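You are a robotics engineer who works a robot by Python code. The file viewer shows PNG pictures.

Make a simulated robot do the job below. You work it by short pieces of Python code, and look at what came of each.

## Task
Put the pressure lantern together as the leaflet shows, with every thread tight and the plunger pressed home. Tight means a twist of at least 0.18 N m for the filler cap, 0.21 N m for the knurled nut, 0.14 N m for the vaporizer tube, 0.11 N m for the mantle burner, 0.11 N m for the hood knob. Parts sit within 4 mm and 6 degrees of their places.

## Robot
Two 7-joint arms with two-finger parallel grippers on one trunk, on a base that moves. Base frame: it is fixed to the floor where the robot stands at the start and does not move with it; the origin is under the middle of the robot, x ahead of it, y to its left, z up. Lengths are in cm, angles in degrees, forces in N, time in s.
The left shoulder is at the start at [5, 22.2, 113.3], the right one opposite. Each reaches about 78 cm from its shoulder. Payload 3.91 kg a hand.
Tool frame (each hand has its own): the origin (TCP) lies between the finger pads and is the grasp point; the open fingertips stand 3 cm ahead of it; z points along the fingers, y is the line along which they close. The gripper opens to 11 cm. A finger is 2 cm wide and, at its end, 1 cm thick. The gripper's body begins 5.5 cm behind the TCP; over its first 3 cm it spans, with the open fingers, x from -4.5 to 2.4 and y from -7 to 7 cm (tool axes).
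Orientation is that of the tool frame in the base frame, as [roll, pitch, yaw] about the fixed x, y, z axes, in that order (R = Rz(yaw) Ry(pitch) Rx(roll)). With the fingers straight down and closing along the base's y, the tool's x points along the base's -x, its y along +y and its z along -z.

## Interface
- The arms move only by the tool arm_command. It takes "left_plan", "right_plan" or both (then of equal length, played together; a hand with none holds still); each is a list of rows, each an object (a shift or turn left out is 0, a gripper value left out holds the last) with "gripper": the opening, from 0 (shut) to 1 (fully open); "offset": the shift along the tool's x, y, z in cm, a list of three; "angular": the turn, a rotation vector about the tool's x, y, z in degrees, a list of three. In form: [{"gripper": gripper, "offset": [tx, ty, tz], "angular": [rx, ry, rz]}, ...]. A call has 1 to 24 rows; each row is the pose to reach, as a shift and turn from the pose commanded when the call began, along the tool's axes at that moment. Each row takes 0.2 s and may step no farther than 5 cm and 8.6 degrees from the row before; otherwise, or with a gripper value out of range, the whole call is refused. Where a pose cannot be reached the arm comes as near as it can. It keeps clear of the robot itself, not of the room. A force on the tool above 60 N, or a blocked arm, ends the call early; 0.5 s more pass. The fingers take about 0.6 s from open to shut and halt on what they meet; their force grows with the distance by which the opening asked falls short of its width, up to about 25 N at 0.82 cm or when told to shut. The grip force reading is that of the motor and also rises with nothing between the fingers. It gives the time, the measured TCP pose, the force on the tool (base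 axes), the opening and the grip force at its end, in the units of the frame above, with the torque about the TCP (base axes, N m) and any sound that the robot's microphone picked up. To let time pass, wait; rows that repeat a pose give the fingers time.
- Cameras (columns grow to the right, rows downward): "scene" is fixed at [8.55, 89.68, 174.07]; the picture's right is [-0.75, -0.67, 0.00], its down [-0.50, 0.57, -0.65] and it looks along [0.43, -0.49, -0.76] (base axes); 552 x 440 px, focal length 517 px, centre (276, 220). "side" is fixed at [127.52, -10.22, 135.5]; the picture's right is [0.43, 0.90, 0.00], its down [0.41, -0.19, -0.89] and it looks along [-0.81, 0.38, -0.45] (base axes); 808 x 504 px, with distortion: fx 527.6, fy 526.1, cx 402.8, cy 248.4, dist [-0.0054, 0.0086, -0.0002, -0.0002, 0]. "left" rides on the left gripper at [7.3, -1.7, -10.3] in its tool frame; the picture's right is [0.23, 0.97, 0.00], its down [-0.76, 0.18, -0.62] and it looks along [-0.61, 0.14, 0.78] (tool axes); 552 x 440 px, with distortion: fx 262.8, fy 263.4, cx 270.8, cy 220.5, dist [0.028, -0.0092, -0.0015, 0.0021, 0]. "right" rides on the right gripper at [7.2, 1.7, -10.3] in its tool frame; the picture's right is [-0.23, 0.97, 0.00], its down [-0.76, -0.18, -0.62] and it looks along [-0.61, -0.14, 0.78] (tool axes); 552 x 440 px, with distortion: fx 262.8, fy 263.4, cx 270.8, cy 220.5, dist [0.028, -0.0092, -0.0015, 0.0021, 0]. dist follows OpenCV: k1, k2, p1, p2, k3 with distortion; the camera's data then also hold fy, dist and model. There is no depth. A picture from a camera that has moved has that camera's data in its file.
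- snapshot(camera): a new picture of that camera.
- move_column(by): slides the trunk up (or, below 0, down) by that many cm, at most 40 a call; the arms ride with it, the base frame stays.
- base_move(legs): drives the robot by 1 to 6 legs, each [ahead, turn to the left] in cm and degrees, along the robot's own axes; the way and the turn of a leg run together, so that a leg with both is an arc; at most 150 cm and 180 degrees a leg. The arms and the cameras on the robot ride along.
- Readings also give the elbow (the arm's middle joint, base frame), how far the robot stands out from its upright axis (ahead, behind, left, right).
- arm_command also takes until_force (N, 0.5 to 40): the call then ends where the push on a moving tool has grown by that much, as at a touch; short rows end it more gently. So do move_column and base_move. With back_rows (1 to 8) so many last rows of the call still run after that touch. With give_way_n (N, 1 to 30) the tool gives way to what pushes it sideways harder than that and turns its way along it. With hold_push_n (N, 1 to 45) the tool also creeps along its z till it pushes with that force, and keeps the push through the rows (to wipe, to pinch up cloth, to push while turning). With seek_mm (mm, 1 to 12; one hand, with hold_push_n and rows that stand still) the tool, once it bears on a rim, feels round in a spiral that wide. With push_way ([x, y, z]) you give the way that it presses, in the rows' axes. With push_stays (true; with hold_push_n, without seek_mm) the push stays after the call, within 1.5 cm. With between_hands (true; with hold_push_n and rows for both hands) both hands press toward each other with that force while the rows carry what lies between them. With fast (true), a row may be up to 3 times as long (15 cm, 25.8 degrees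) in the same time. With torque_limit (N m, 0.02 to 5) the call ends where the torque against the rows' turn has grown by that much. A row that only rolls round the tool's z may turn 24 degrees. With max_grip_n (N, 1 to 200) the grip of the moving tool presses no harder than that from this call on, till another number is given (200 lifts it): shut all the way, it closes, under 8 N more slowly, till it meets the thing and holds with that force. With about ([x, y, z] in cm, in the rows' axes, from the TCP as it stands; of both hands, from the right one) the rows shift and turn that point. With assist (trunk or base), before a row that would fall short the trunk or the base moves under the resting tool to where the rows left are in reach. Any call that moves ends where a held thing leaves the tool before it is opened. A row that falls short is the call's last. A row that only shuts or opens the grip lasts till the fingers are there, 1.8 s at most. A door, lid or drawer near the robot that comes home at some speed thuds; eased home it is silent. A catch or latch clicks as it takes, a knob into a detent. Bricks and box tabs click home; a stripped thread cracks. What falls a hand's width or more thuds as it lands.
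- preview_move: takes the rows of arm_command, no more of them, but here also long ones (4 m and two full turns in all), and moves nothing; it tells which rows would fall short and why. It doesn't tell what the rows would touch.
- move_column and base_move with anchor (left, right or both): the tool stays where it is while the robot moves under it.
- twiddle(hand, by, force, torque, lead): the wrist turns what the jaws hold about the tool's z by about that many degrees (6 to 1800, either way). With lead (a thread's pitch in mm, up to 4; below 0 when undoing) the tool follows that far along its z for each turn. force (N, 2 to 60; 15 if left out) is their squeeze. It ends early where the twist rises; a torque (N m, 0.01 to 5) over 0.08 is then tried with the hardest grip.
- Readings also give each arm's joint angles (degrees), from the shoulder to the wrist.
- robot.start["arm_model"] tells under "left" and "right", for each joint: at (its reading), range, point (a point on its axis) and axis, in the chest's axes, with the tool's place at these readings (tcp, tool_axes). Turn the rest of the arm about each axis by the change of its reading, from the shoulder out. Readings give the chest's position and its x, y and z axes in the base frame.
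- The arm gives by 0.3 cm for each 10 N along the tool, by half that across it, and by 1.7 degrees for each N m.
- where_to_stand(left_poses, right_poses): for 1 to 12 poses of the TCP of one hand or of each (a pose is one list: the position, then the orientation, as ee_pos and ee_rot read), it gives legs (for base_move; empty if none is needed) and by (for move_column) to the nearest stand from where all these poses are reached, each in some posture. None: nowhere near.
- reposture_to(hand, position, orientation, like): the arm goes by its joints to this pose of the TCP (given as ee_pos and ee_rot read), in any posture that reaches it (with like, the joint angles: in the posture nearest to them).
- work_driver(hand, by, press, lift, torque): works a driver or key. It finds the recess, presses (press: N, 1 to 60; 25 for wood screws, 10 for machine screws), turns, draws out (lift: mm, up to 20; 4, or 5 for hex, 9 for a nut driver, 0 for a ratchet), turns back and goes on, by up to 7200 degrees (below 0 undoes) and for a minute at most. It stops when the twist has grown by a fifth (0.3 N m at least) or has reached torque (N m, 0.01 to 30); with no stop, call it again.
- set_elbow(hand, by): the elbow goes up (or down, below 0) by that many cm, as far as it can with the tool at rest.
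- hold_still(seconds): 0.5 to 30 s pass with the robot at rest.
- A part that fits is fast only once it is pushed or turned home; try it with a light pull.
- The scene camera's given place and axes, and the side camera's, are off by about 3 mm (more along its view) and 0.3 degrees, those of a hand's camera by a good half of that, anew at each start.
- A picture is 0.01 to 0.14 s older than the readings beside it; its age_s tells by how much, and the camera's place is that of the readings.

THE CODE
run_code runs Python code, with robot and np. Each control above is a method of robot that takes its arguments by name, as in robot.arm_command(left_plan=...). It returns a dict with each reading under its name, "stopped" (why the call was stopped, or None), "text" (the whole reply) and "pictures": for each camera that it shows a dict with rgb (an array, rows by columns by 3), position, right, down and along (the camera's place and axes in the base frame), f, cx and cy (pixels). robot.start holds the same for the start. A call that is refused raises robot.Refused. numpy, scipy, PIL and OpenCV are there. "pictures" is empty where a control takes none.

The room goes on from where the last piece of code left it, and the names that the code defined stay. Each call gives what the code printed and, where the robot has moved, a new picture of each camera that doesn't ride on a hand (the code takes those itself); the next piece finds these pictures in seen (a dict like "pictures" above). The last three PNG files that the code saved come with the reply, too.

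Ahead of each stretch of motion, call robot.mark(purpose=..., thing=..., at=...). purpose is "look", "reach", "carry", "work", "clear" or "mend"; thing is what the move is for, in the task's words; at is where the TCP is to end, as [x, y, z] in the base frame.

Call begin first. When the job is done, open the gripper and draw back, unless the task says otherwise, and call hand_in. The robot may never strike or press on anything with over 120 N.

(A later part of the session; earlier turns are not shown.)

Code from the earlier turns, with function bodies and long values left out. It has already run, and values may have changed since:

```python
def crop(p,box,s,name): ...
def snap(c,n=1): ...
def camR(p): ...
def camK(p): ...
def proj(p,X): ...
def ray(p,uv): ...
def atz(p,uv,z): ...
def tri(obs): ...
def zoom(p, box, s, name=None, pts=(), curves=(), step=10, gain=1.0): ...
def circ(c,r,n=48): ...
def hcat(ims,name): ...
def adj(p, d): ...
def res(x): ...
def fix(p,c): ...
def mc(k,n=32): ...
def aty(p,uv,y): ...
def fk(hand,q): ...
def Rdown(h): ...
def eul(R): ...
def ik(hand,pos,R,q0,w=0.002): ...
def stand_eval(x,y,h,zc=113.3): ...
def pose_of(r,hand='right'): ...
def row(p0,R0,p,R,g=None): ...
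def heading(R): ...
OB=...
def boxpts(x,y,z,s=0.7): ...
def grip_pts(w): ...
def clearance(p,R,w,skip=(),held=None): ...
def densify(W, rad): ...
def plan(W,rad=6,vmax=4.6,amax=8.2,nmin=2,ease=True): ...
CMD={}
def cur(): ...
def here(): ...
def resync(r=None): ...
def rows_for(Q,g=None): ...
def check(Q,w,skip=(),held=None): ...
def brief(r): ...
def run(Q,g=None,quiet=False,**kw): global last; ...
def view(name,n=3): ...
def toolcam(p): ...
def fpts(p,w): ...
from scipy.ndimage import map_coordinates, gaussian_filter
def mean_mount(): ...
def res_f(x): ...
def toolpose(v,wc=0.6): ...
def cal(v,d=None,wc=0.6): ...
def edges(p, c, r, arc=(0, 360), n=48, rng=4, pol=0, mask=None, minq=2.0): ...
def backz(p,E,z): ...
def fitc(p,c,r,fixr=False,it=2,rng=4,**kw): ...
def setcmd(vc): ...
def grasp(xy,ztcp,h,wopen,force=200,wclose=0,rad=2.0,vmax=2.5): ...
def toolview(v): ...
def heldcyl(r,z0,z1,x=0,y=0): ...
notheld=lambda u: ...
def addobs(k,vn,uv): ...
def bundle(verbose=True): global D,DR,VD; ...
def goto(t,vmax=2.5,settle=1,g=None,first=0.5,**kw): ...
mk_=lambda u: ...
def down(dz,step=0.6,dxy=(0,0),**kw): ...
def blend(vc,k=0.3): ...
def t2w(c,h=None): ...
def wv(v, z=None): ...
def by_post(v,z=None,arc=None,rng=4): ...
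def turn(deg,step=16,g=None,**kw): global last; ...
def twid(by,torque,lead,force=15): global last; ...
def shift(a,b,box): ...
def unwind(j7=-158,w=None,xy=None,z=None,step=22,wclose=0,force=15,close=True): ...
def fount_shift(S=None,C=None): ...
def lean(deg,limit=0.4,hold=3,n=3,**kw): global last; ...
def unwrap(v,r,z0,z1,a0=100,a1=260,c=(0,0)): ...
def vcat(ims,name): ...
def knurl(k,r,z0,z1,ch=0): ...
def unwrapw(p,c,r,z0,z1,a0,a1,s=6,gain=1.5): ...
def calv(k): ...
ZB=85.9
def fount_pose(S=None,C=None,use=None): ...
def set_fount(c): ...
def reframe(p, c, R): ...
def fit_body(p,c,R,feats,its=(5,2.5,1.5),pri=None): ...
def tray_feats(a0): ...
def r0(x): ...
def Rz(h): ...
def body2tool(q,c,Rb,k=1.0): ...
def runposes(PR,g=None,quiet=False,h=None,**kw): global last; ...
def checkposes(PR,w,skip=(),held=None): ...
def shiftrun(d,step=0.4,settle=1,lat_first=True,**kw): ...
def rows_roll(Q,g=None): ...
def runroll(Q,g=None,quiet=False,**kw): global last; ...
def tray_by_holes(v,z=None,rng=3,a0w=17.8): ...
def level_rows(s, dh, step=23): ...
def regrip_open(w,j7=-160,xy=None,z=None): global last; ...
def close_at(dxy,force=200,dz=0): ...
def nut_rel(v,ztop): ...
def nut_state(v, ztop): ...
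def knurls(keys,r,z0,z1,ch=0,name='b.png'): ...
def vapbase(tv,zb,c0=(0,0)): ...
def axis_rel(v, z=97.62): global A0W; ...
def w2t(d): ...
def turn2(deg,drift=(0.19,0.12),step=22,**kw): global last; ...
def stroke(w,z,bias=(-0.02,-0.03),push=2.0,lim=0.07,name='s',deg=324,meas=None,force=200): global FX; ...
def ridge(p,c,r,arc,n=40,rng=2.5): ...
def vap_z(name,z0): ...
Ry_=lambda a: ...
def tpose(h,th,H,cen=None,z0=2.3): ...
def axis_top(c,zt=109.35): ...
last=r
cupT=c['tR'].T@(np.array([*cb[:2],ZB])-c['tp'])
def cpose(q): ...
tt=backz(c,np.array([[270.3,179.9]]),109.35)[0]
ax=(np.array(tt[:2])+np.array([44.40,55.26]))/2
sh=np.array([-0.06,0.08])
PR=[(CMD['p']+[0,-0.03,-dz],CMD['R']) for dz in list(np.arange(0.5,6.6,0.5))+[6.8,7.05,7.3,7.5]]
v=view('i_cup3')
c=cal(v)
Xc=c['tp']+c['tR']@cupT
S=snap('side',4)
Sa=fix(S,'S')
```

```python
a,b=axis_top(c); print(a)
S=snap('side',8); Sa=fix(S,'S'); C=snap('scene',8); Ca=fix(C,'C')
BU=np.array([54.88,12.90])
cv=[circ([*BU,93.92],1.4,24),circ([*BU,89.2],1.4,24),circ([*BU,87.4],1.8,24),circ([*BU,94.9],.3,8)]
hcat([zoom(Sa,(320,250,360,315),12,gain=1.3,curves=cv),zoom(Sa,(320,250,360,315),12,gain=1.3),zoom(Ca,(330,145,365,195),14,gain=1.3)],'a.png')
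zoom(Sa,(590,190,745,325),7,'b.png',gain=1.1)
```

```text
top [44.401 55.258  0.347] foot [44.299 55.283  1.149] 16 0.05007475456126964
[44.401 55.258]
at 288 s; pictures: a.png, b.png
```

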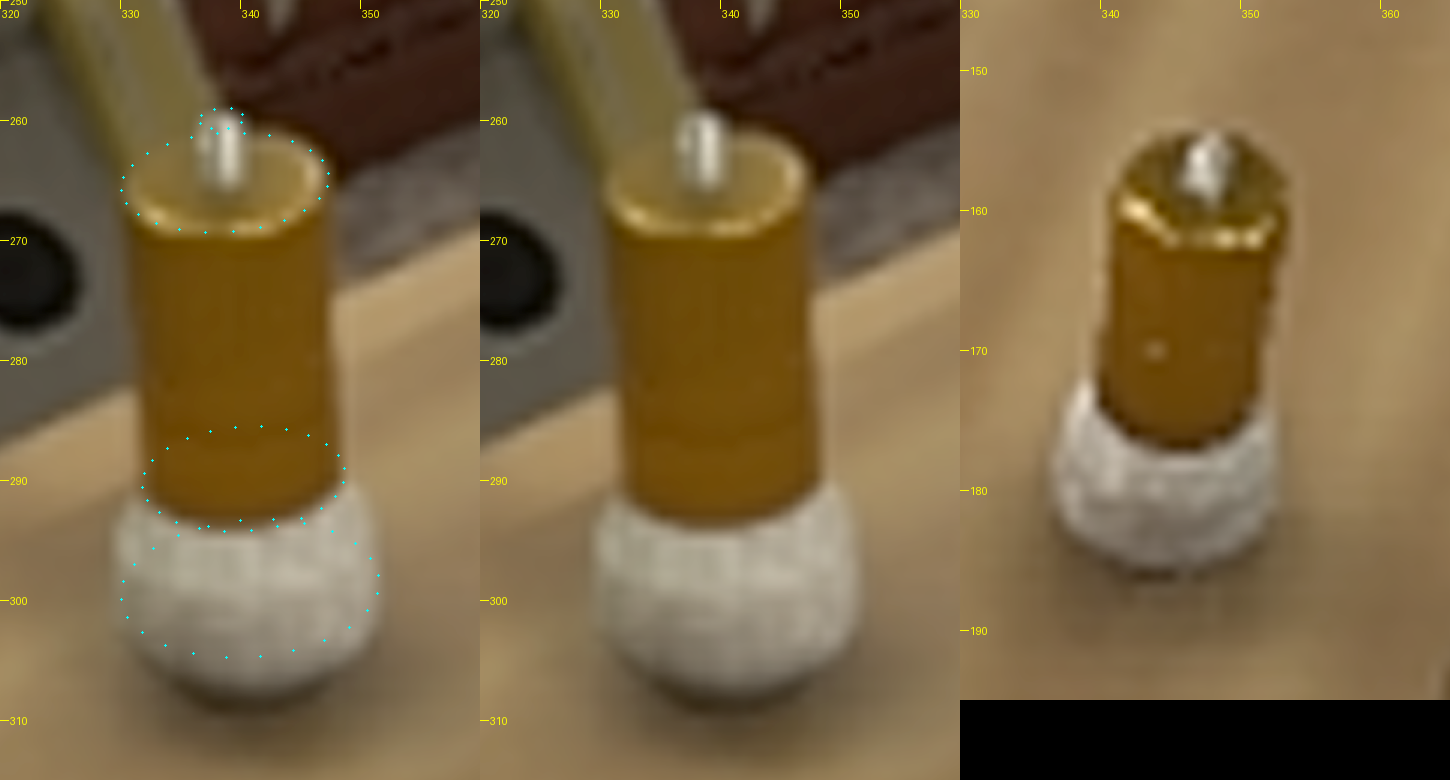

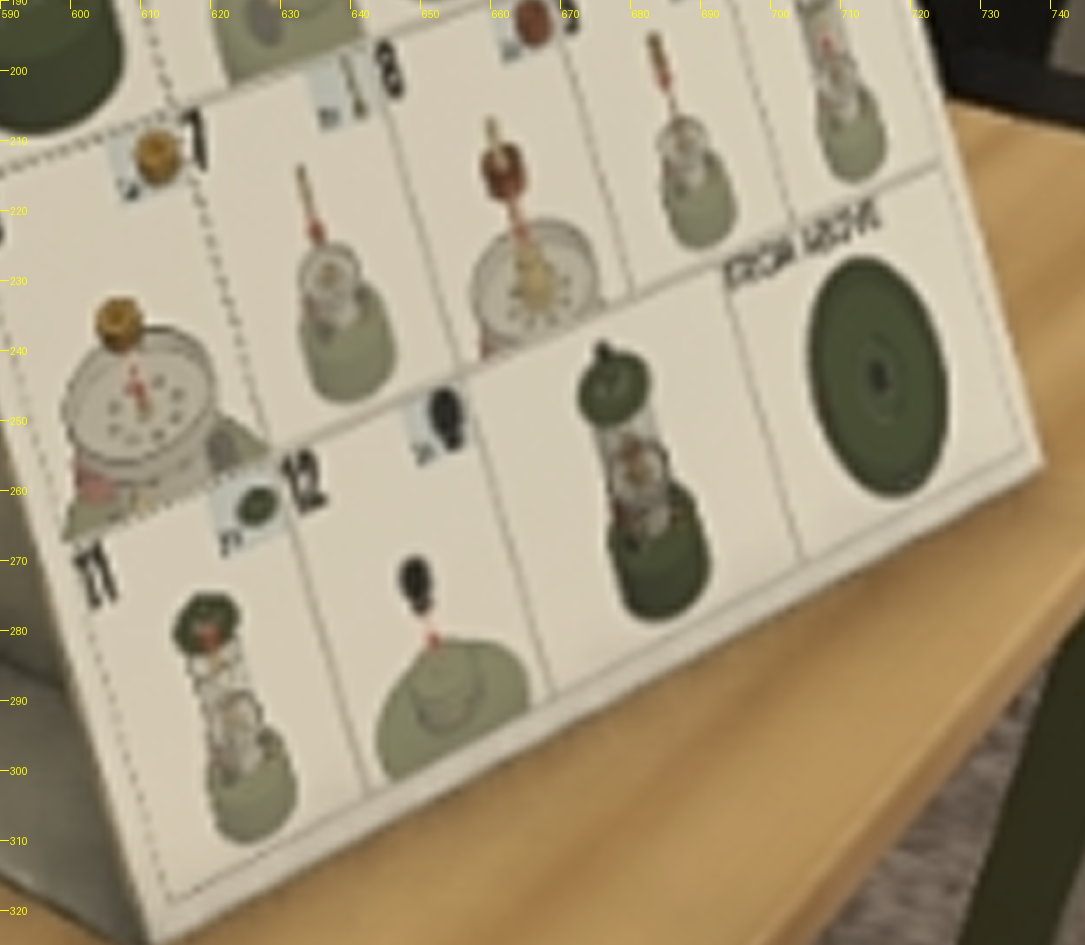

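```python
FX=np.array([44.39,55.23])
for k in ['fount','post','collarin','trayin','nutin','tubein','footin']: OB[k]=(FX[0],FX[1])+tuple(OB[k][2:])
OB['cupin']=(FX[0],FX[1],1.9,101.8)
CMD['p']=c['tp'].copy()
p0=CMD['p'].copy(); zt_=CMD['R'][:,2]; hb=32
W=[[*p0,-50],[*(p0-4.5*zt_),-48],[50.5,40,108,-22],[BU[0],BU[1],101.5,hb],[BU[0],BU[1],93.0,hb]]
Q=plan(W,rad=3.5,vmax=4.2,amax=7.4); n=len(Q)
dist=np.cumsum(np.linalg.norm(np.diff(np.vstack([[*p0,0],Q])[:,:3],axis=0),axis=1))
th=30*np.clip((40-dist)/32,0,1)
PR=[(CMD['p'],CMD['R'])]+[(q[:3],Rdown(q[3])@Ry_(t)) for q,t in zip(Q,th)]; PR.append(PR[-1])
print(np.c_[Q,th].round(1))
checkposes(PR[1:],5.0,skip=('cupin','footin')); 
print([clearance(p,R,5.0) for p,R in PR])
```

```text
[[ 45.9  53.5 105.7 -48.9  30. ]
 [ 47.2  50.9 107.7 -44.3  30. ]
 [ 48.3  47.2 107.9 -36.9  28.7]
 [ 49.4  43.6 108.  -29.5  25.2]
 [ 50.4  40.  107.8 -22.1  21.6]
 [ 51.1  36.3 107.1 -14.7  18.1]
 [ 51.7  32.6 106.2  -7.3  14.5]
 [ 52.3  28.9 105.3   0.1  10.8]
 [ 52.9  25.2 104.4   7.5   7.2]
 [ 53.5  21.5 103.6  14.9   3.6]
 [ 54.1  17.8 102.7  22.3   0. ]
 [ 54.7  14.1 101.3  29.5   0. ]
 [ 54.9  12.9  97.4  32.    0. ]
 [ 54.9  12.9  94.5  32.    0. ]
 [ 54.9  12.9  93.   32.    0. ]]
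rows 16 min clearance (1.04, 'mantle') row 14 max step 4.05 8.2 | every row is in reach
[(0.54, 'cupin'), (1.39, 'cupin'), (2.48, 'tubein'), (5.15, 'tubein'), (7.13, 'leaflet'), (8.13, 'leaflet'), (10.07, 'leaflet'), (12.6, 'leaflet'), (12.8, 'globe'), (10.54, 'burner'), (7.39, 'burnerstud'), (4.77, 'burnerstud'), (3.4, 'burnerstud'), (1.16, 'burner'), (1.07, 'burner'), (1.04, 'mantle'), (1.04, 'mantle')]
at 288 s; pictures: scene, side
```

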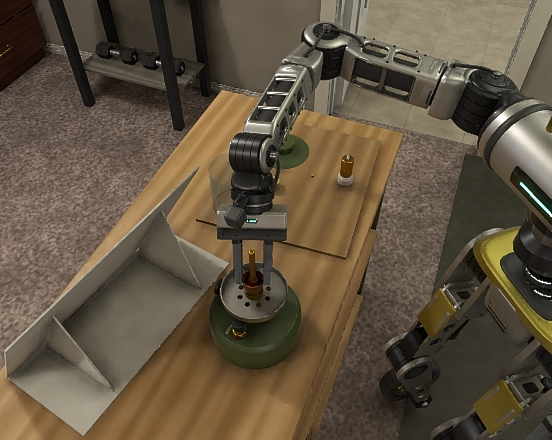

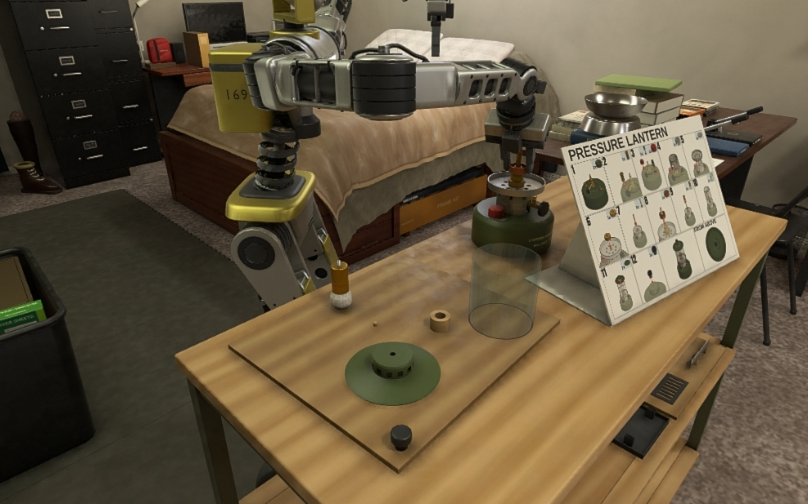

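```python
robot.mark(purpose='clear',thing='preheater cup',at=[float(x) for x in PR[2][0]])
r=runposes(PR[:1],g=5.2,quiet=True,max_grip_n=200)
robot.mark(purpose='reach',thing='mantle burner',at=[BU[0],BU[1],93.0])
r=runposes(PR[1:-2]+[PR[-3]],g=5.2,h=hb)
v=view('h_bur'); c=cal(v); print(c['tp'],CMD['p'],c['tR'][:,2]); tv=toolview(v); zt=c['tp'][2]
d0=w2t(BU-c['tp'][:2]); print(d0)
cb,rb,E=fitc(tv,[*d0,89.2-zt],1.4,rng=5,arc=(125,235))
zoom(tv,(210,110,335,270),5,'a.png',gain=1.4,curves=[circ(cb,rb,30),circ([cb[0],cb[1],93.92-zt],1.4,30),circ([cb[0],cb[1],94.9-zt],.3,10)])
```

```text
t 291.9 pos [54.81, 12.79, 94.12] rot [179.8, 0.0, -148.0] F [0.1, -0.6, 0.3] T [0.02, -0.02, -0.01] w 5.22 gf 0.0 
   q [98.3, 124.4, -111.7, 137.5, -104.0, 83.4, -135.4] elbow [46.59, -14.79, 117.07] chest [8.86, 16.75, 119.73] stopped None
   > right joints allow a turn about the tool's z of: [320.0, -40.0]
[54.786 12.786 94.111] [54.88  12.9   94.469] [-0.002  0.004 -1.   ]
[0.14  0.047]
centre [ 0.126  0.11  -4.911] r 1.394 n 48 med 0.006
at 292 s; pictures: scene, side, a.png
```

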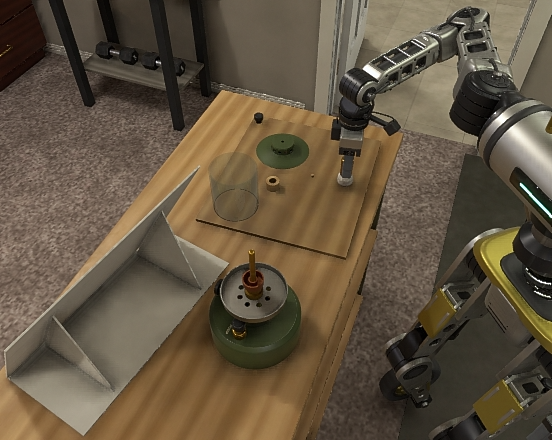

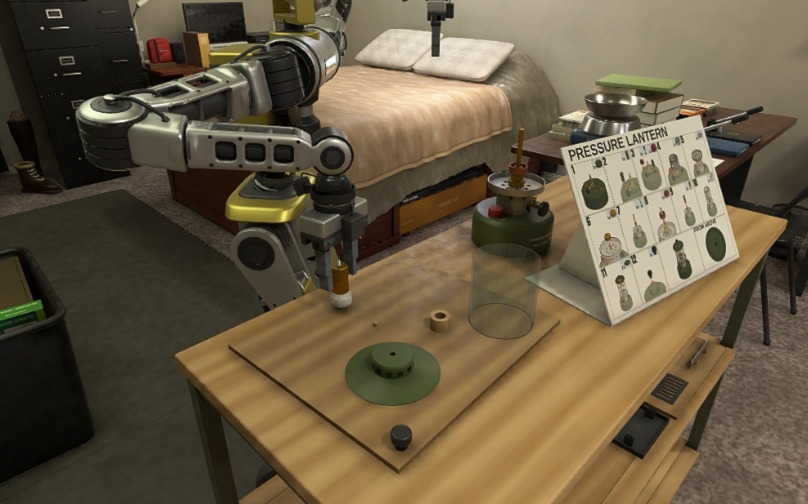

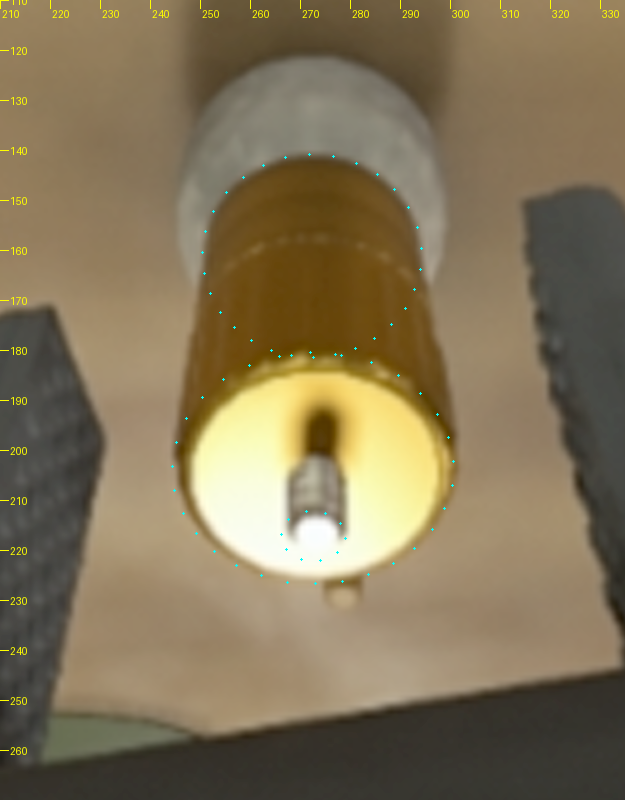

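```python
CMD['p']=c['tp'].copy()
s=here(); t=s.copy(); t[:3]+=t2w([0.13,0.12,0]); t[2]=93.05
r=run([s+(t-s)*[1,1,.6,1],t,t,t],g=[5.2,5.0,4.4,0],max_grip_n=200)
v=view('g_bur'); c=cal(v); tv=toolview(v); zt=c['tp'][2]; print(c['tp'],c['tR'][:,2])
cb,rb,E=fitc(tv,[0,0,89.2-zt],1.4,rng=3,arc=(135,225),fixr=True)
ct,rt,E=fitc(tv,[0,0,93.92-zt],1.28,rng=3,arc=(130,230))
ZG_BUR=zt; burUp=c['tR'].T@np.array([0,0,1.])
for k in ['burner','burnerstud','mantle']: OB.pop(k,None)
zoom(tv,(210,110,335,270),5,'a.png',gain=1.4,curves=[circ(cb,rb,30),circ([cb[0],cb[1],93.92-zt],1.4,30),circ([cb[0],cb[1],94.9-zt],.3,10)])
heldb=np.vstack([heldcyl(1.4,-0.9,3.9),heldcyl(1.85,4.3,6.4),heldcyl(1.2,7,7.15),heldcyl(0.2,7,7.15)])
s=here(); zo=109.4+0.8+(zt-ZB)
W=[s,[s[0],s[1],s[2]+9.5,s[3]+3],[51,36,zo+1.2,68],[FX[0],FX[1],zo+1.2,95],[FX[0],FX[1],zo,95]]
Q=plan(W,rad=3,vmax=4.2); print(Q.round(1)); check(Q,2.8,held=heldb)
```

```text
t 293.7 pos [54.84, 12.94, 93.15] rot [179.7, 0.0, -148.1] F [0.0, 1.1, -0.6] T [-0.02, -0.04, 0.04] w 2.77 gf 25.4 
   q [97.8, 123.2, -113.7, 136.8, -105.4, 81.4, -134.5] elbow [46.82, -14.68, 116.96] chest [8.87, 16.76, 119.73] stopped None
   > right joints allow a turn about the tool's z of: [320.0, -40.0]
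[54.824 13.062 93.194] [-0.003  0.005 -1.   ]
centre [-0.04  -0.004 -3.994] r 1.400 n 48 med 0.006
centre [0.04  0.056 0.726] r 1.299 n 48 med 0.012
[[ 54.8  13.   95.1  32.6]
 [ 54.8  13.   98.5  33.7]
 [ 54.7  13.7 102.4  35.8]
 [ 54.2  16.6 105.1  40.2]
 [ 53.7  19.9 107.4  44.9]
 [ 53.1  23.2 109.7  49.6]
 [ 52.6  26.4 112.   54.3]
 [ 52.   29.7 114.3  59. ]
 [ 51.5  33.  116.6  63.7]
 [ 50.8  36.5 118.4  68.7]
 [ 49.5  40.3 118.7  74. ]
 [ 48.2  44.1 118.7  79.4]
 [ 46.9  47.9 118.7  84.8]
 [ 45.6  51.8 118.7  90.1]
 [ 44.7  54.4 118.5  93.9]
 [ 44.4  55.2 117.5  95. ]]
rows 16 min clearance (0.94, 'tubein') at [ 44.39   55.23  117.494  95.   ] | every row is in reach
at 294 s; pictures: scene, side, a.png
```

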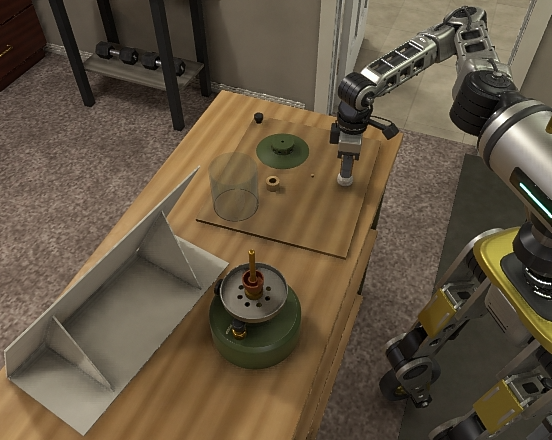

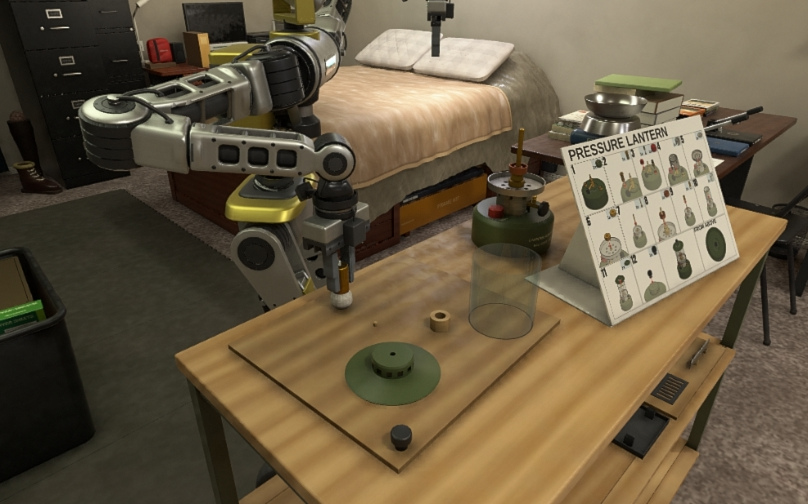

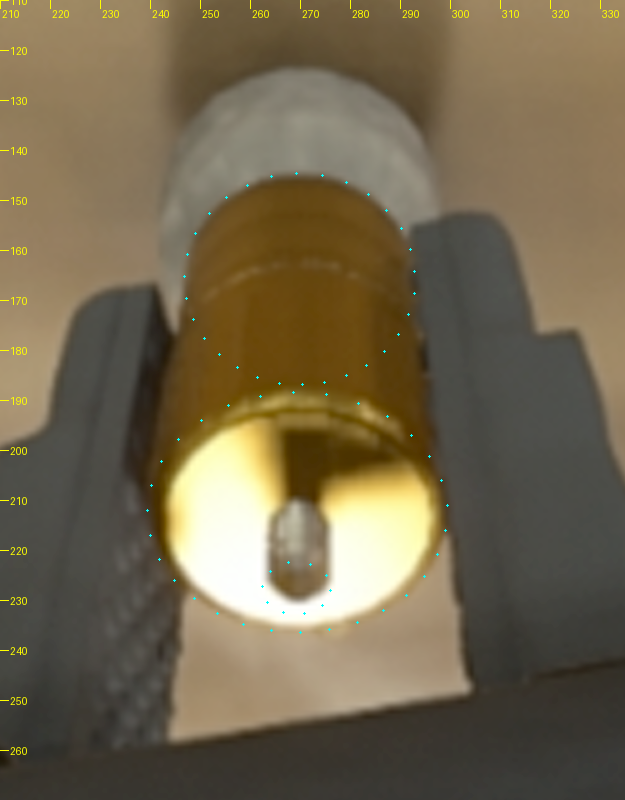

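```python
CMD['p']=(c['tp']+np.array(last['right_ee_pos']))/2
s=here(); zo+=0.15
W=[s,[s[0],s[1],s[2]+9.5,s[3]+3],[51,36,zo+1.0,68],[FX[0],FX[1],zo+1.0,95],[FX[0],FX[1],zo,95]]
Q=plan(W,rad=3,vmax=4.2); Q=np.vstack([Q,Q[-1]])
robot.mark(purpose='carry',thing='mantle burner',at=[FX[0],FX[1],112.0])
r=run(Q)
v=view('o_bur'); c=cal(v); tv=toolview(v); zt=c['tp'][2]; print(c['tp'],c['tR'][:,2])
cb,rb,E=fitc(tv,[0,0,89.2-ZG_BUR],1.4,rng=3,arc=(135,225),fixr=True)
d,cen=axis_rel(v)
S=snap('side',6); Sa=fix(S,'S'); C=snap('scene',6); Ca=fix(C,'C')
hcat([zoom(c,(190,20,350,250),3,gain=1.3),zoom(Sa,(500,85,545,150),10.6,gain=1.3),zoom(Ca,(230,225,275,290),10.6,gain=1.3)],'a.png')
```

```text
t 297.3 pos [44.42, 55.31, 117.85] rot [179.8, 0.3, -85.3] F [-0.6, -0.4, -1.9] T [-0.07, -0.01, -0.01] w 2.77 gf 25.2 
   q [108.9, 25.1, -87.5, 72.4, -76.4, 104.6, -163.4] elbow [52.7, 28.91, 129.03] chest [8.89, 16.77, 119.77] stopped None
   > right joints allow a turn about the tool's z of: [350.0, -10.0]
[ 44.408  55.335 117.788] [-0.005  0.006 -1.   ]
centre [-0.035 -0.    -3.994] r 1.400 n 48 med 0.006
holes 4 tray centre [44.193 55.274] dir 15.9 r 2.612 rel tool [-0.214 -0.061]
at 297 s; pictures: scene, side, a.png
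```

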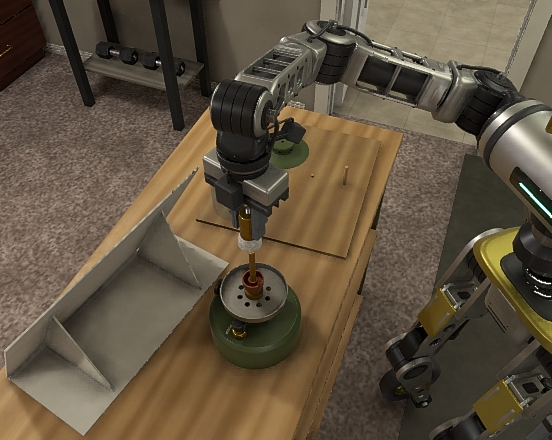

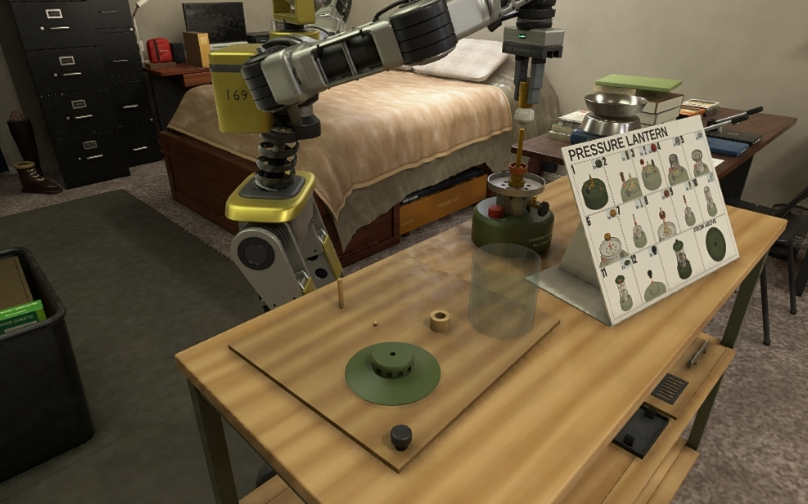

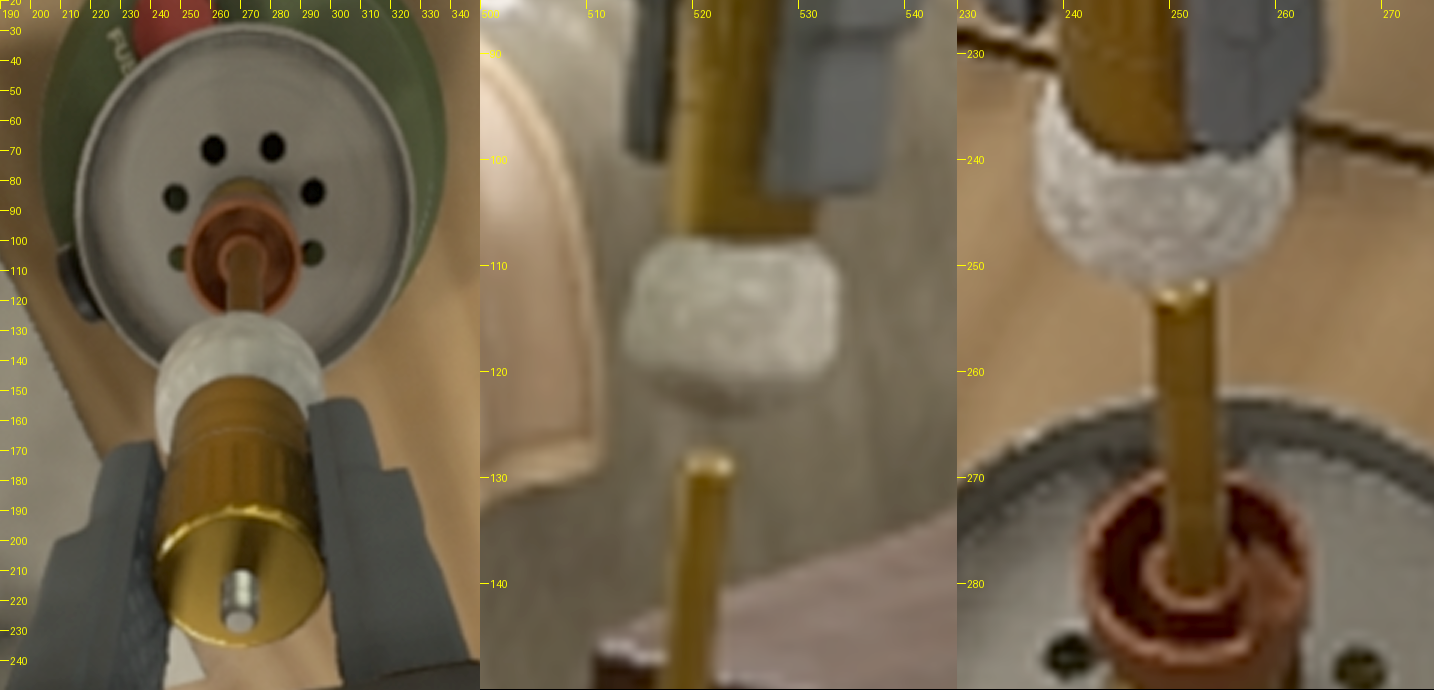

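```python
OB['peg2']=(54.88,12.9,0.5,91.6)
def sil_off(cam,xy,zs,r,rng=2.5,show=None):
    # offset of a vertical cylinder's axis from xy, across the view; returns unit vector and offset per height
    im=gaussian_filter(cam['rgb'].astype(float),(.5,.5,0)); out=[]
    dv=np.array(xy)-cam['position'][:2]; D=np.linalg.norm(dv); dv/=D; n=np.array([dv[1],-dv[0]])
    for z in zs:
        e=[]
        for sg in (-1,1):
            base=np.array([*xy,z]); u0=proj(cam,base+np.array([*n,0])*sg*r); u1=proj(cam,base+np.array([*n,0])*(sg*r+0.1)); pp=np.linalg.norm(u1-u0)/0.1
            ss=np.arange(-rng,rng+.01,.05)/pp
            q=np.array([proj(cam,base+np.array([*n,0])*(sg*r+t)) for t in ss[[0,-1]]]); q=q[0]+(q[1]-q[0])*np.linspace(0,1,len(ss))[:,None]
            pr=np.stack([map_coordinates(im[...,k],[q[:,1],q[:,0]],order=3) for k in range(3)],1)
            pr=np.c_[pr[:,0]-pr[:,2],pr.mean(1)*0.5]
            g=np.linalg.norm(np.gradient(pr,axis=0),axis=1); i=int(np.argmax(g)); e.append(ss[i])
        out.append([z,(e[0]+e[1])/2,r+(e[1]-e[0])/2])
    out=np.array(out); return n,out
for nm,cam,zt_,zb_,zm_ in [('side',Sa,np.arange(106.5,109.1,.3),np.arange(113.95,114.6,.1),np.arange(111.7,112.9,.15)),('scene',Ca,np.arange(105.5,108.6,.3),None,np.arange(111.9,112.6,.1))]:
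    n,o=sil_off(cam,FX,zt_,0.48,rng=2); print(nm,n,'tube',np.median(o[:,1]).round(3),np.median(o[:,2]).round(3),o[:,1].std().round(3))
    if zb_ is not None: n,o=sil_off(cam,FX,zb_,1.4,rng=2); print('   brass',np.median(o[:,1]).round(3),np.median(o[:,2]).round(3),o[:,1].std().round(3))
    n,o=sil_off(cam,FX,zm_,1.9,rng=2.5); print('   mantle',np.median(o[:,1]).round(3),np.median(o[:,2]).round(3),o[:,1].std().round(3))
n,o=sil_off(c,FX,np.arange(102.6,104.2,.2),0.48,rng=3); print('hand',n,o.round(3))
Xb=c['tp']+c['tR']@np.array([0.035,0,ZG_BUR-ZB]); print(Xb,'rel FX along n',(Xb[:2]-FX)@n)
cu,ru,E=fitc(c,[*FX,101.75],1.68,rng=3,arc=(95+100,95+260))
```

```text
side [0.618 0.786] tube 0.015 0.402 0.034
   brass 0.137 1.3 0.077
   mantle -0.135 2.153 0.131
scene [-0.692 -0.722] tube 0.008 0.472 0.021
   mantle -0.107 1.823 0.011
hand [ 0.989 -0.149] [[102.6     0.016   0.627]
 [102.8     0.005   0.605]
 [103.      0.      0.6  ]
 [103.2    -0.087   0.663]
 [103.4    -0.095   0.635]
 [103.6    -0.117   0.606]
 [103.8    -0.128   0.585]
 [104.     -0.14    0.558]
 [104.2    -0.153   0.54 ]]
[ 44.372  55.341 110.494] rel FX along n -0.03399474818875799
centre [ 44.292  55.356 101.75 ] r 1.648 n 48 med 0.008
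at 297 s; pictures: none, as the robot has not moved
```

```python
CMD['p']=(c['tp']+np.array(last['right_ee_pos']))/2
sh=np.array([-0.05,-0.13])
PR=[(CMD['p']+[sh[0],sh[1],-dz],CMD['R']) for dz in [0.3,0.7,1.0,1.3,1.6]+list(np.arange(2.0,7.1,0.4))]
r=runposes(PR,until_force=2.5)
v=view('i_bur'); c=cal(v); tv=toolview(v); print(c['tp'],'bottom z',c['tp'][2]-(ZG_BUR-ZB))
cb,rb,E=fitc(tv,[0,0,89.2-ZG_BUR],1.4,rng=3,arc=(135,225),fixr=True)
S=snap('side',6); Sa=fix(S,'S')
hcat([zoom(c,(190,20,350,250),3,gain=1.3),zoom(Sa,(490,95,555,185),7.6,gain=1.3)],'a.png')
```

```text
t 301.5 pos [44.32, 55.24, 111.62] rot [179.9, 0.3, -85.3] F [-1.8, 0.0, -2.5] T [0.0, -0.03, 0.05] w 2.77 gf 25.2 
   q [102.9, 27.7, -89.2, 79.0, -80.0, 98.4, -160.9] elbow [54.22, 28.3, 126.05] chest [8.88, 16.77, 119.76] stopped stopped in row 18 (right hand): the force on the tool changed by as much as was asked; the commanded pose now lies on the row's line, as far along as the tool got
   > right joints allow a turn about the tool's z of: [340.0, -10.0]
   > stopped in row 18 (right hand): the force on the tool changed by as much as was asked; the commanded pose now lies on the row's line, as far along as the tool got
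[ 44.313  55.272 111.708] bottom z 104.4142055067818
centre [-0.045 -0.003 -3.994] r 1.400 n 48 med 0.005
at 301 s; pictures: scene, side, a.png
```

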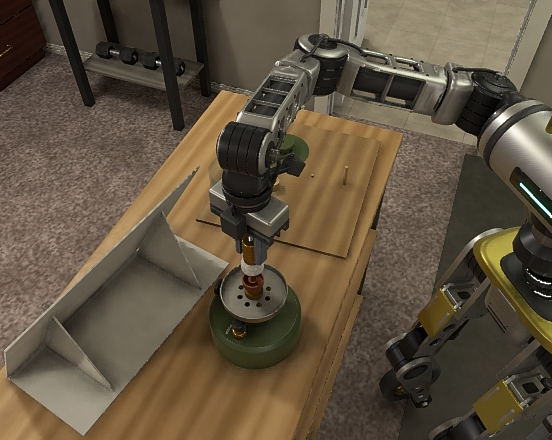

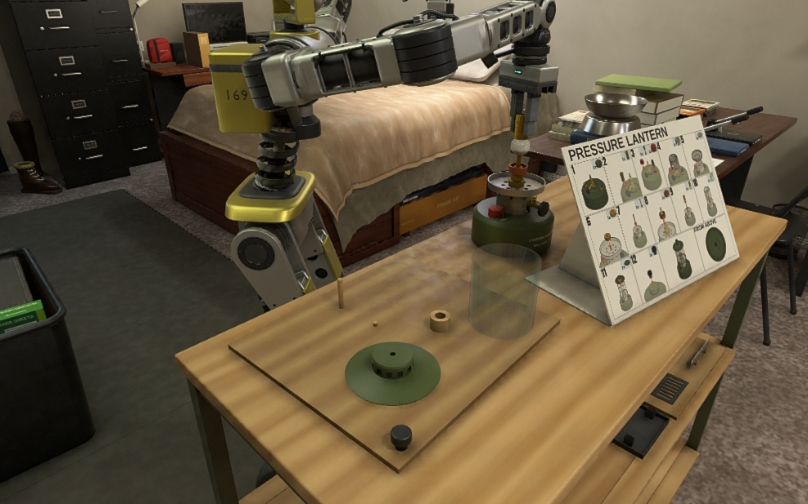

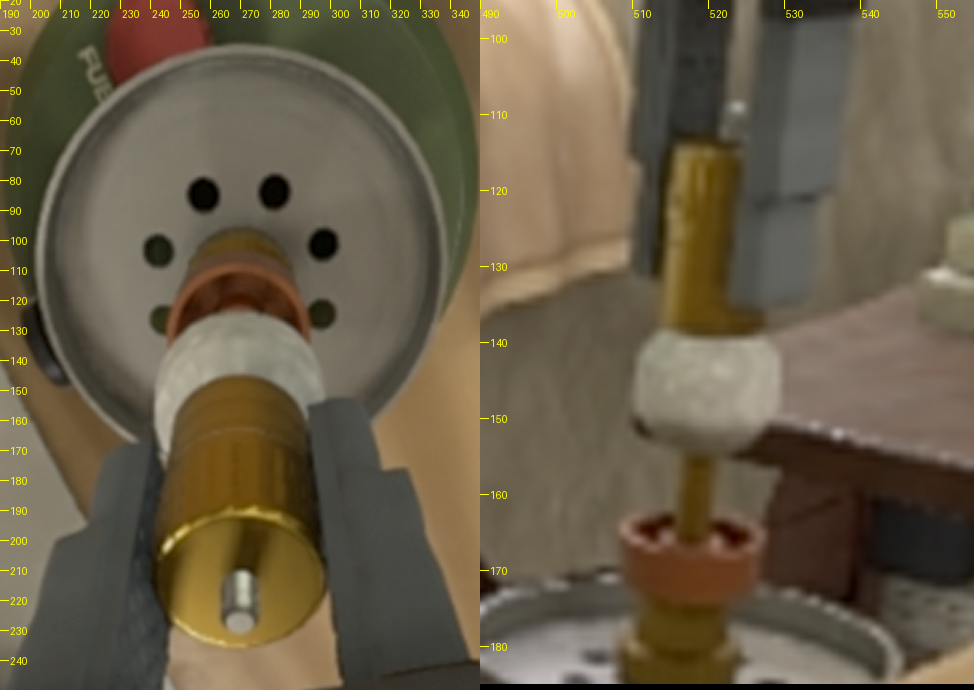

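```python
robot.mark(purpose='work',thing='mantle burner',at=[FX[0],FX[1],111.1])
r=turn(324,step=21,hold_push_n=1.5,torque_limit=0.09)
v=view('b1e'); c=cal(v); print(c['tp']); tv=toolview(v)
cb,rb,E=fitc(tv,[0,0,89.2-ZG_BUR],1.4,rng=3,arc=(135,225),fixr=True)
try: axis_rel(v)
except Exception as e: print(e)
```

```text
t 305.1 pos [44.35, 55.3, 111.58] rot [179.9, 0.2, -49.1] F [-1.1, 2.9, -0.4] T [-0.07, 0.0, 0.05] w 2.77 gf 25.5 
   q [112.5, 26.6, -104.6, 78.9, -69.5, 89.9, 160.7] elbow [53.12, 27.62, 129.75] chest [8.86, 16.79, 119.76] stopped None
   > right joints allow a turn about the tool's z of: [10.0, -330.0]
   turned 323.8
[ 44.343  55.19  111.603]
centre [-0.035  0.    -3.994] r 1.400 n 48 med 0.005
holes 5 tray centre [44.268 55.234] dir 15.9 r 2.618 rel tool [-0.075  0.044]
at 305 s; pictures: scene, side
```

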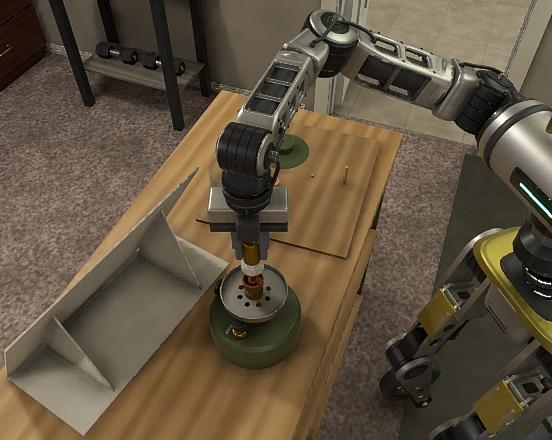

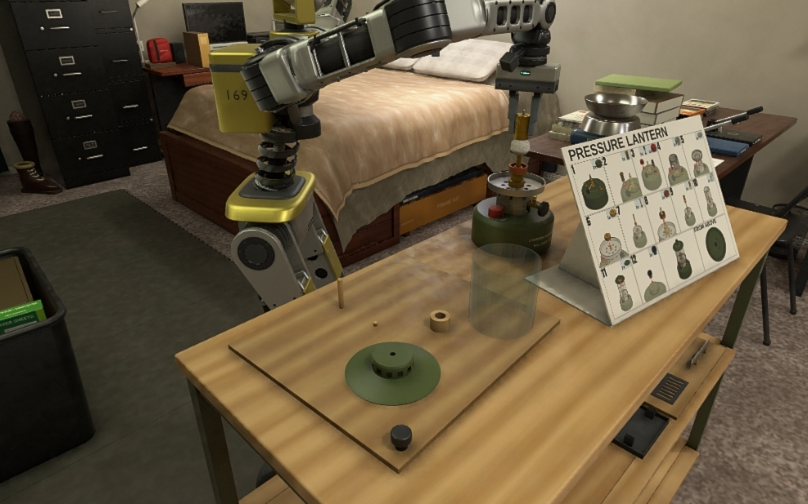

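```python
BT={'z':112.33}
def meas_bur(v):
    c=cal(v); tv=toolview(v); zt=c['tp'][2]
    cb,rb,E=fitc(tv,[0,0,BT['z']-4.72-zt],1.4,rng=5,arc=(135,225),fixr=True,pol=1)
    d,cen=axis_rel(v); print('   by holes',w2t(d))
    return cb[:2]+[0.0,0.0]
for k in range(2):
    r=stroke(4.2,BT['z']-0.75,name='b%d'%(k+2),meas=meas_bur,push=2.0,lim=0.09)
    if r['stopped']: break
    BT['z']-=0.135
v=view('b3e'); c=cal(v); tv=toolview(v); print(c['tp'])
cb,rb,E=fitc(tv,[0,0,BT['z']-4.72-c['tp'][2]],1.4,rng=5,arc=(135,225),fixr=True,pol=1)
S=snap('side',6); Sa=fix(S,'S')
hcat([zoom(c,(190,20,350,250),3,gain=1.3),zoom(Sa,(490,95,555,185),7.6,gain=1.3)],'a.png')
```

```text
centre [-0.02   0.094 -3.936] r 1.400 n 48 med 0.005
holes 5 tray centre [44.232 55.309] dir 15.9 r 2.611 rel tool [-0.135  0.036]
   by holes [0.04  0.134]
at [ 44.367  55.273 111.546] correct [-0.02   0.094]
closed F [0.3, 1.3, 0.1] T [-0.01, 0.04, -0.03] w 2.73 [44.31, 55.23, 111.6]
t 313.3 pos [44.42, 55.13, 111.41] rot [-179.9, 0.1, -52.8] F [0.8, -0.3, 2.6] T [-0.02, 0.02, 0.0] w 2.73 gf 25.3 
   q [106.7, 27.5, -95.5, 79.0, -76.0, 94.9, 166.0] elbow [53.5, 28.14, 127.38] chest [8.87, 16.75, 119.73] stopped None
   > right joints allow a turn about the tool's z of: [10.0, -330.0]
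   turned 324.4
centre [ 0.027  0.073 -3.876] r 1.400 n 48 med 0.006
holes 5 tray centre [44.262 55.244] dir 15.9 r 2.607 rel tool [-0.118  0.053]
   by holes [0.06  0.115]
at [ 44.379  55.191 111.351] correct [0.027 0.073]
closed F [0.7, 0.5, 1.3] T [-0.06, -0.02, 0.01] w 2.75 [44.41, 55.21, 111.36]
t 321.7 pos [44.38, 55.23, 111.26] rot [-179.9, 0.1, -50.3] F [0.5, 0.1, 1.0] T [-0.02, 0.0, 0.05] w 2.75 gf 24.7 
   q [101.9, 27.7, -88.6, 79.2, -80.9, 98.7, 164.5] elbow [54.15, 28.25, 125.55] chest [8.99, 16.75, 119.81] stopped None
   > right joints allow a turn about the tool's z of: [10.0, -330.0]
   turned 324.0
[ 44.292  55.223 111.209]
centre [-0.003  0.007 -3.869] r 1.400 n 48 med 0.005
at 322 s; pictures: scene, side, a.png
```

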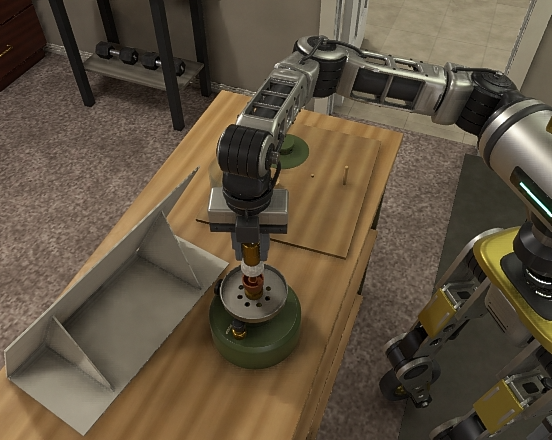

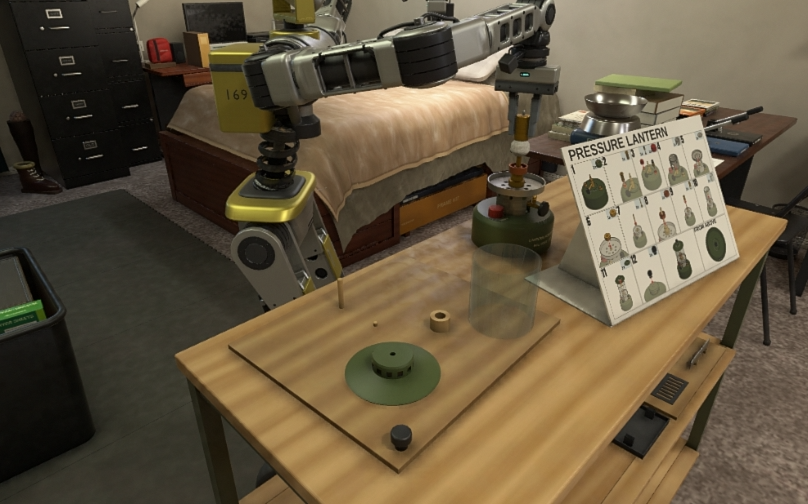

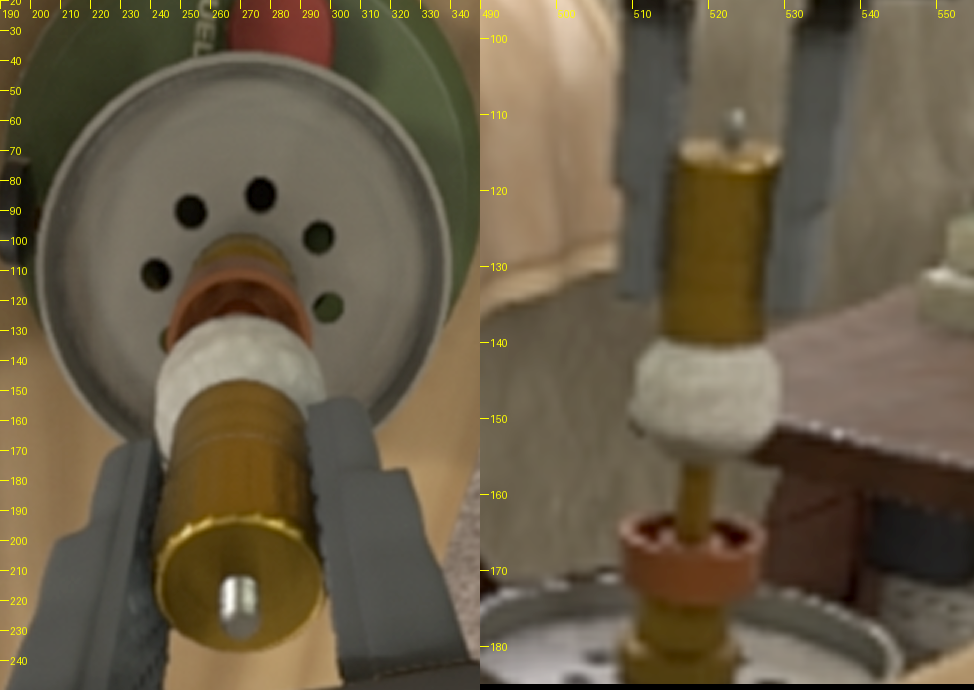

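```python
for k in range(2):
    r=stroke(4.2,BT['z']-0.75,name='b%d'%(k+4),meas=meas_bur,push=2.0,lim=0.09)
    if r['stopped']: break
    BT['z']-=0.135
v=view('b5e'); c=cal(v); tv=toolview(v); print(c['tp'],BT)
```

```text
centre [ 0.072  0.06  -3.975] r 1.400 n 48 med 0.005
holes 5 tray centre [44.272 55.246] dir 15.9 r 2.609 rel tool [-0.108  0.083]
   by holes [0.09  0.102]
at [ 44.381  55.163 111.315] correct [0.072 0.06 ]
closed F [1.3, 0.6, -0.3] T [0.06, -0.04, 0.0] w 2.73 [44.28, 55.23, 111.32]
t 328.4 pos [44.31, 55.22, 111.29] rot [-179.9, 0.0, 177.0] F [0.2, -0.8, -0.4] T [0.02, -0.01, -0.1] w 2.75 gf 25.0 
   q [95.7, 27.0, -78.8, 79.0, -87.5, 104.5, -62.3] elbow [54.04, 29.17, 123.09] chest [9.0, 16.75, 119.81] stopped stopped in row 7 (right hand): the torque grew by the amount asked; the commanded pose is now the measured one
   > right joints allow a turn about the tool's z of: [230.0, -110.0]
   > stopped in row 7 (right hand): the torque grew by the amount asked; the commanded pose is now the measured one
   turned 97.0
[ 44.36   55.255 111.306] {'z': 112.05999999999999}
at 328 s; pictures: scene, side
```

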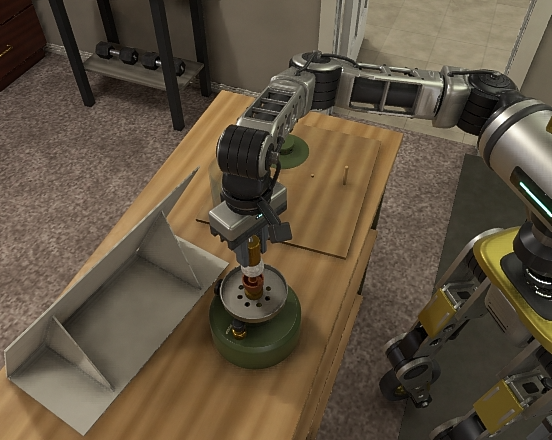

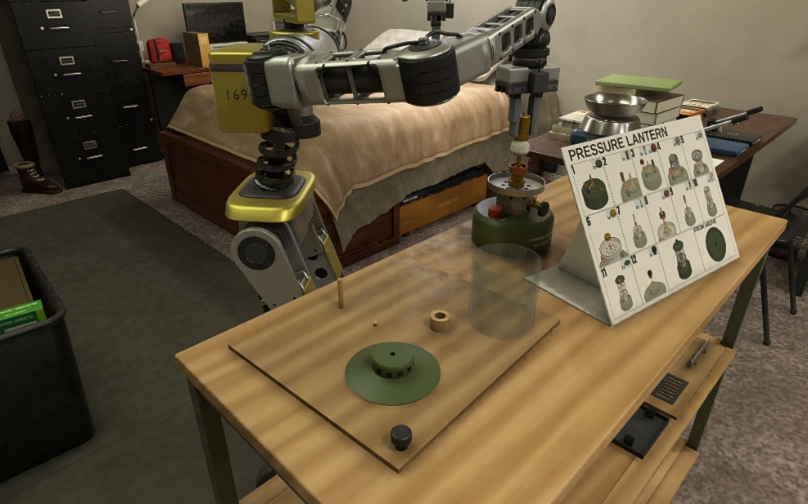

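```python
r=lean(3.6,limit=0.9,n=3,hold=2,hold_push_n=3)
v=view('b6'); c=cal(v); print(c['tp']); axis_rel(v)
```

```text
t 329.6 pos [44.3, 55.21, 111.29] rot [-180.0, 0.2, 173.7] F [0.8, -0.2, 3.2] T [-0.01, -0.01, 0.15] w 2.75 gf 25.0 
   q [95.7, 27.0, -78.8, 79.1, -87.6, 104.5, -59.1] elbow [54.04, 29.17, 123.09] chest [9.0, 16.74, 119.81] stopped None
   > right joints allow a turn about the tool's z of: [230.0, -110.0]
[ 44.402  55.197 111.268]
holes 5 tray centre [44.4   55.159] dir 15.8 r 2.614 rel tool [-0.003 -0.039]
at 330 s; pictures: scene, side
```

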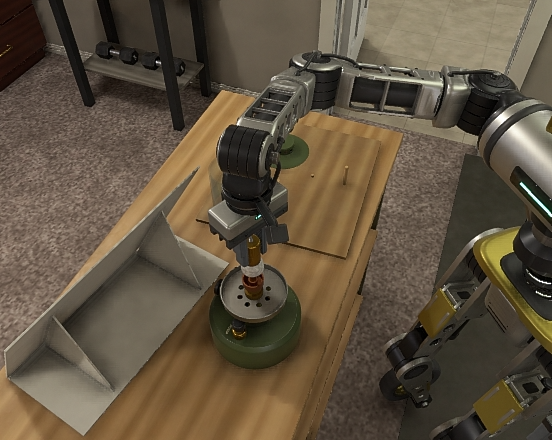

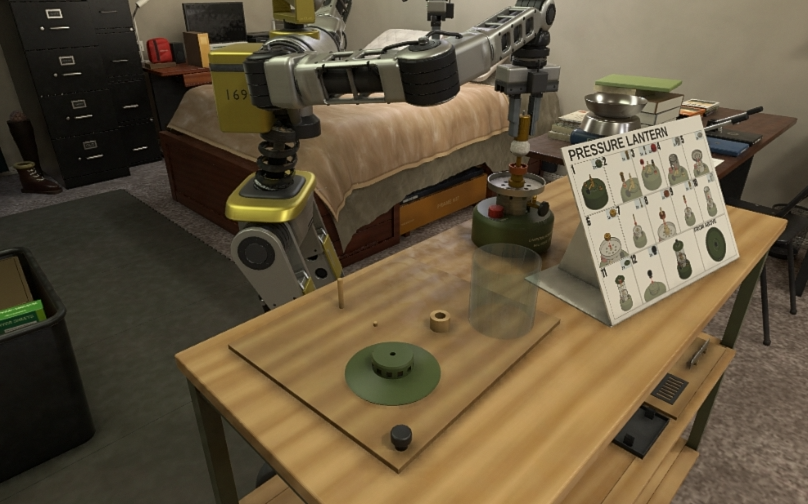

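```python
r=lean(1.5,limit=0.9,n=1,hold=2,hold_push_n=3)
v=view('b7'); c=cal(v); print(c['tp']); axis_rel(v)
S=snap('side',8); Sa=fix(S,'S'); C=snap('scene',8); Ca=fix(C,'C')
GL=np.array([69.64,35.1])
cv=[circ([*GL,97.35],5.28,60),circ([*GL,ZB],5.28,60)]
hcat([zoom(Sa,(460,235,550,345),7,gain=1.2,curves=cv),zoom(Ca,(200,145,270,228),9,gain=1.2,curves=cv)],'a.png')
hcat([zoom(Sa,(460,235,550,345),7,gain=1.2),zoom(Ca,(200,145,270,228),9,gain=1.2)],'b.png')
```

```text
t 330.4 pos [44.3, 55.21, 111.29] rot [180.0, 0.2, 172.3] F [1.0, -1.4, 2.6] T [0.0, -0.01, 0.14] w 2.75 gf 25.4 
   q [95.7, 27.0, -78.8, 79.0, -87.6, 104.5, -57.7] elbow [54.04, 29.17, 123.09] chest [8.99, 16.74, 119.82] stopped None
   > right joints allow a turn about the tool's z of: [230.0, -110.0]
[ 44.341  55.228 111.266]
holes 5 tray centre [44.332 55.215] dir 15.8 r 2.611 rel tool [-0.009 -0.013]
at 330 s; pictures: scene, side, a.png, b.png
```

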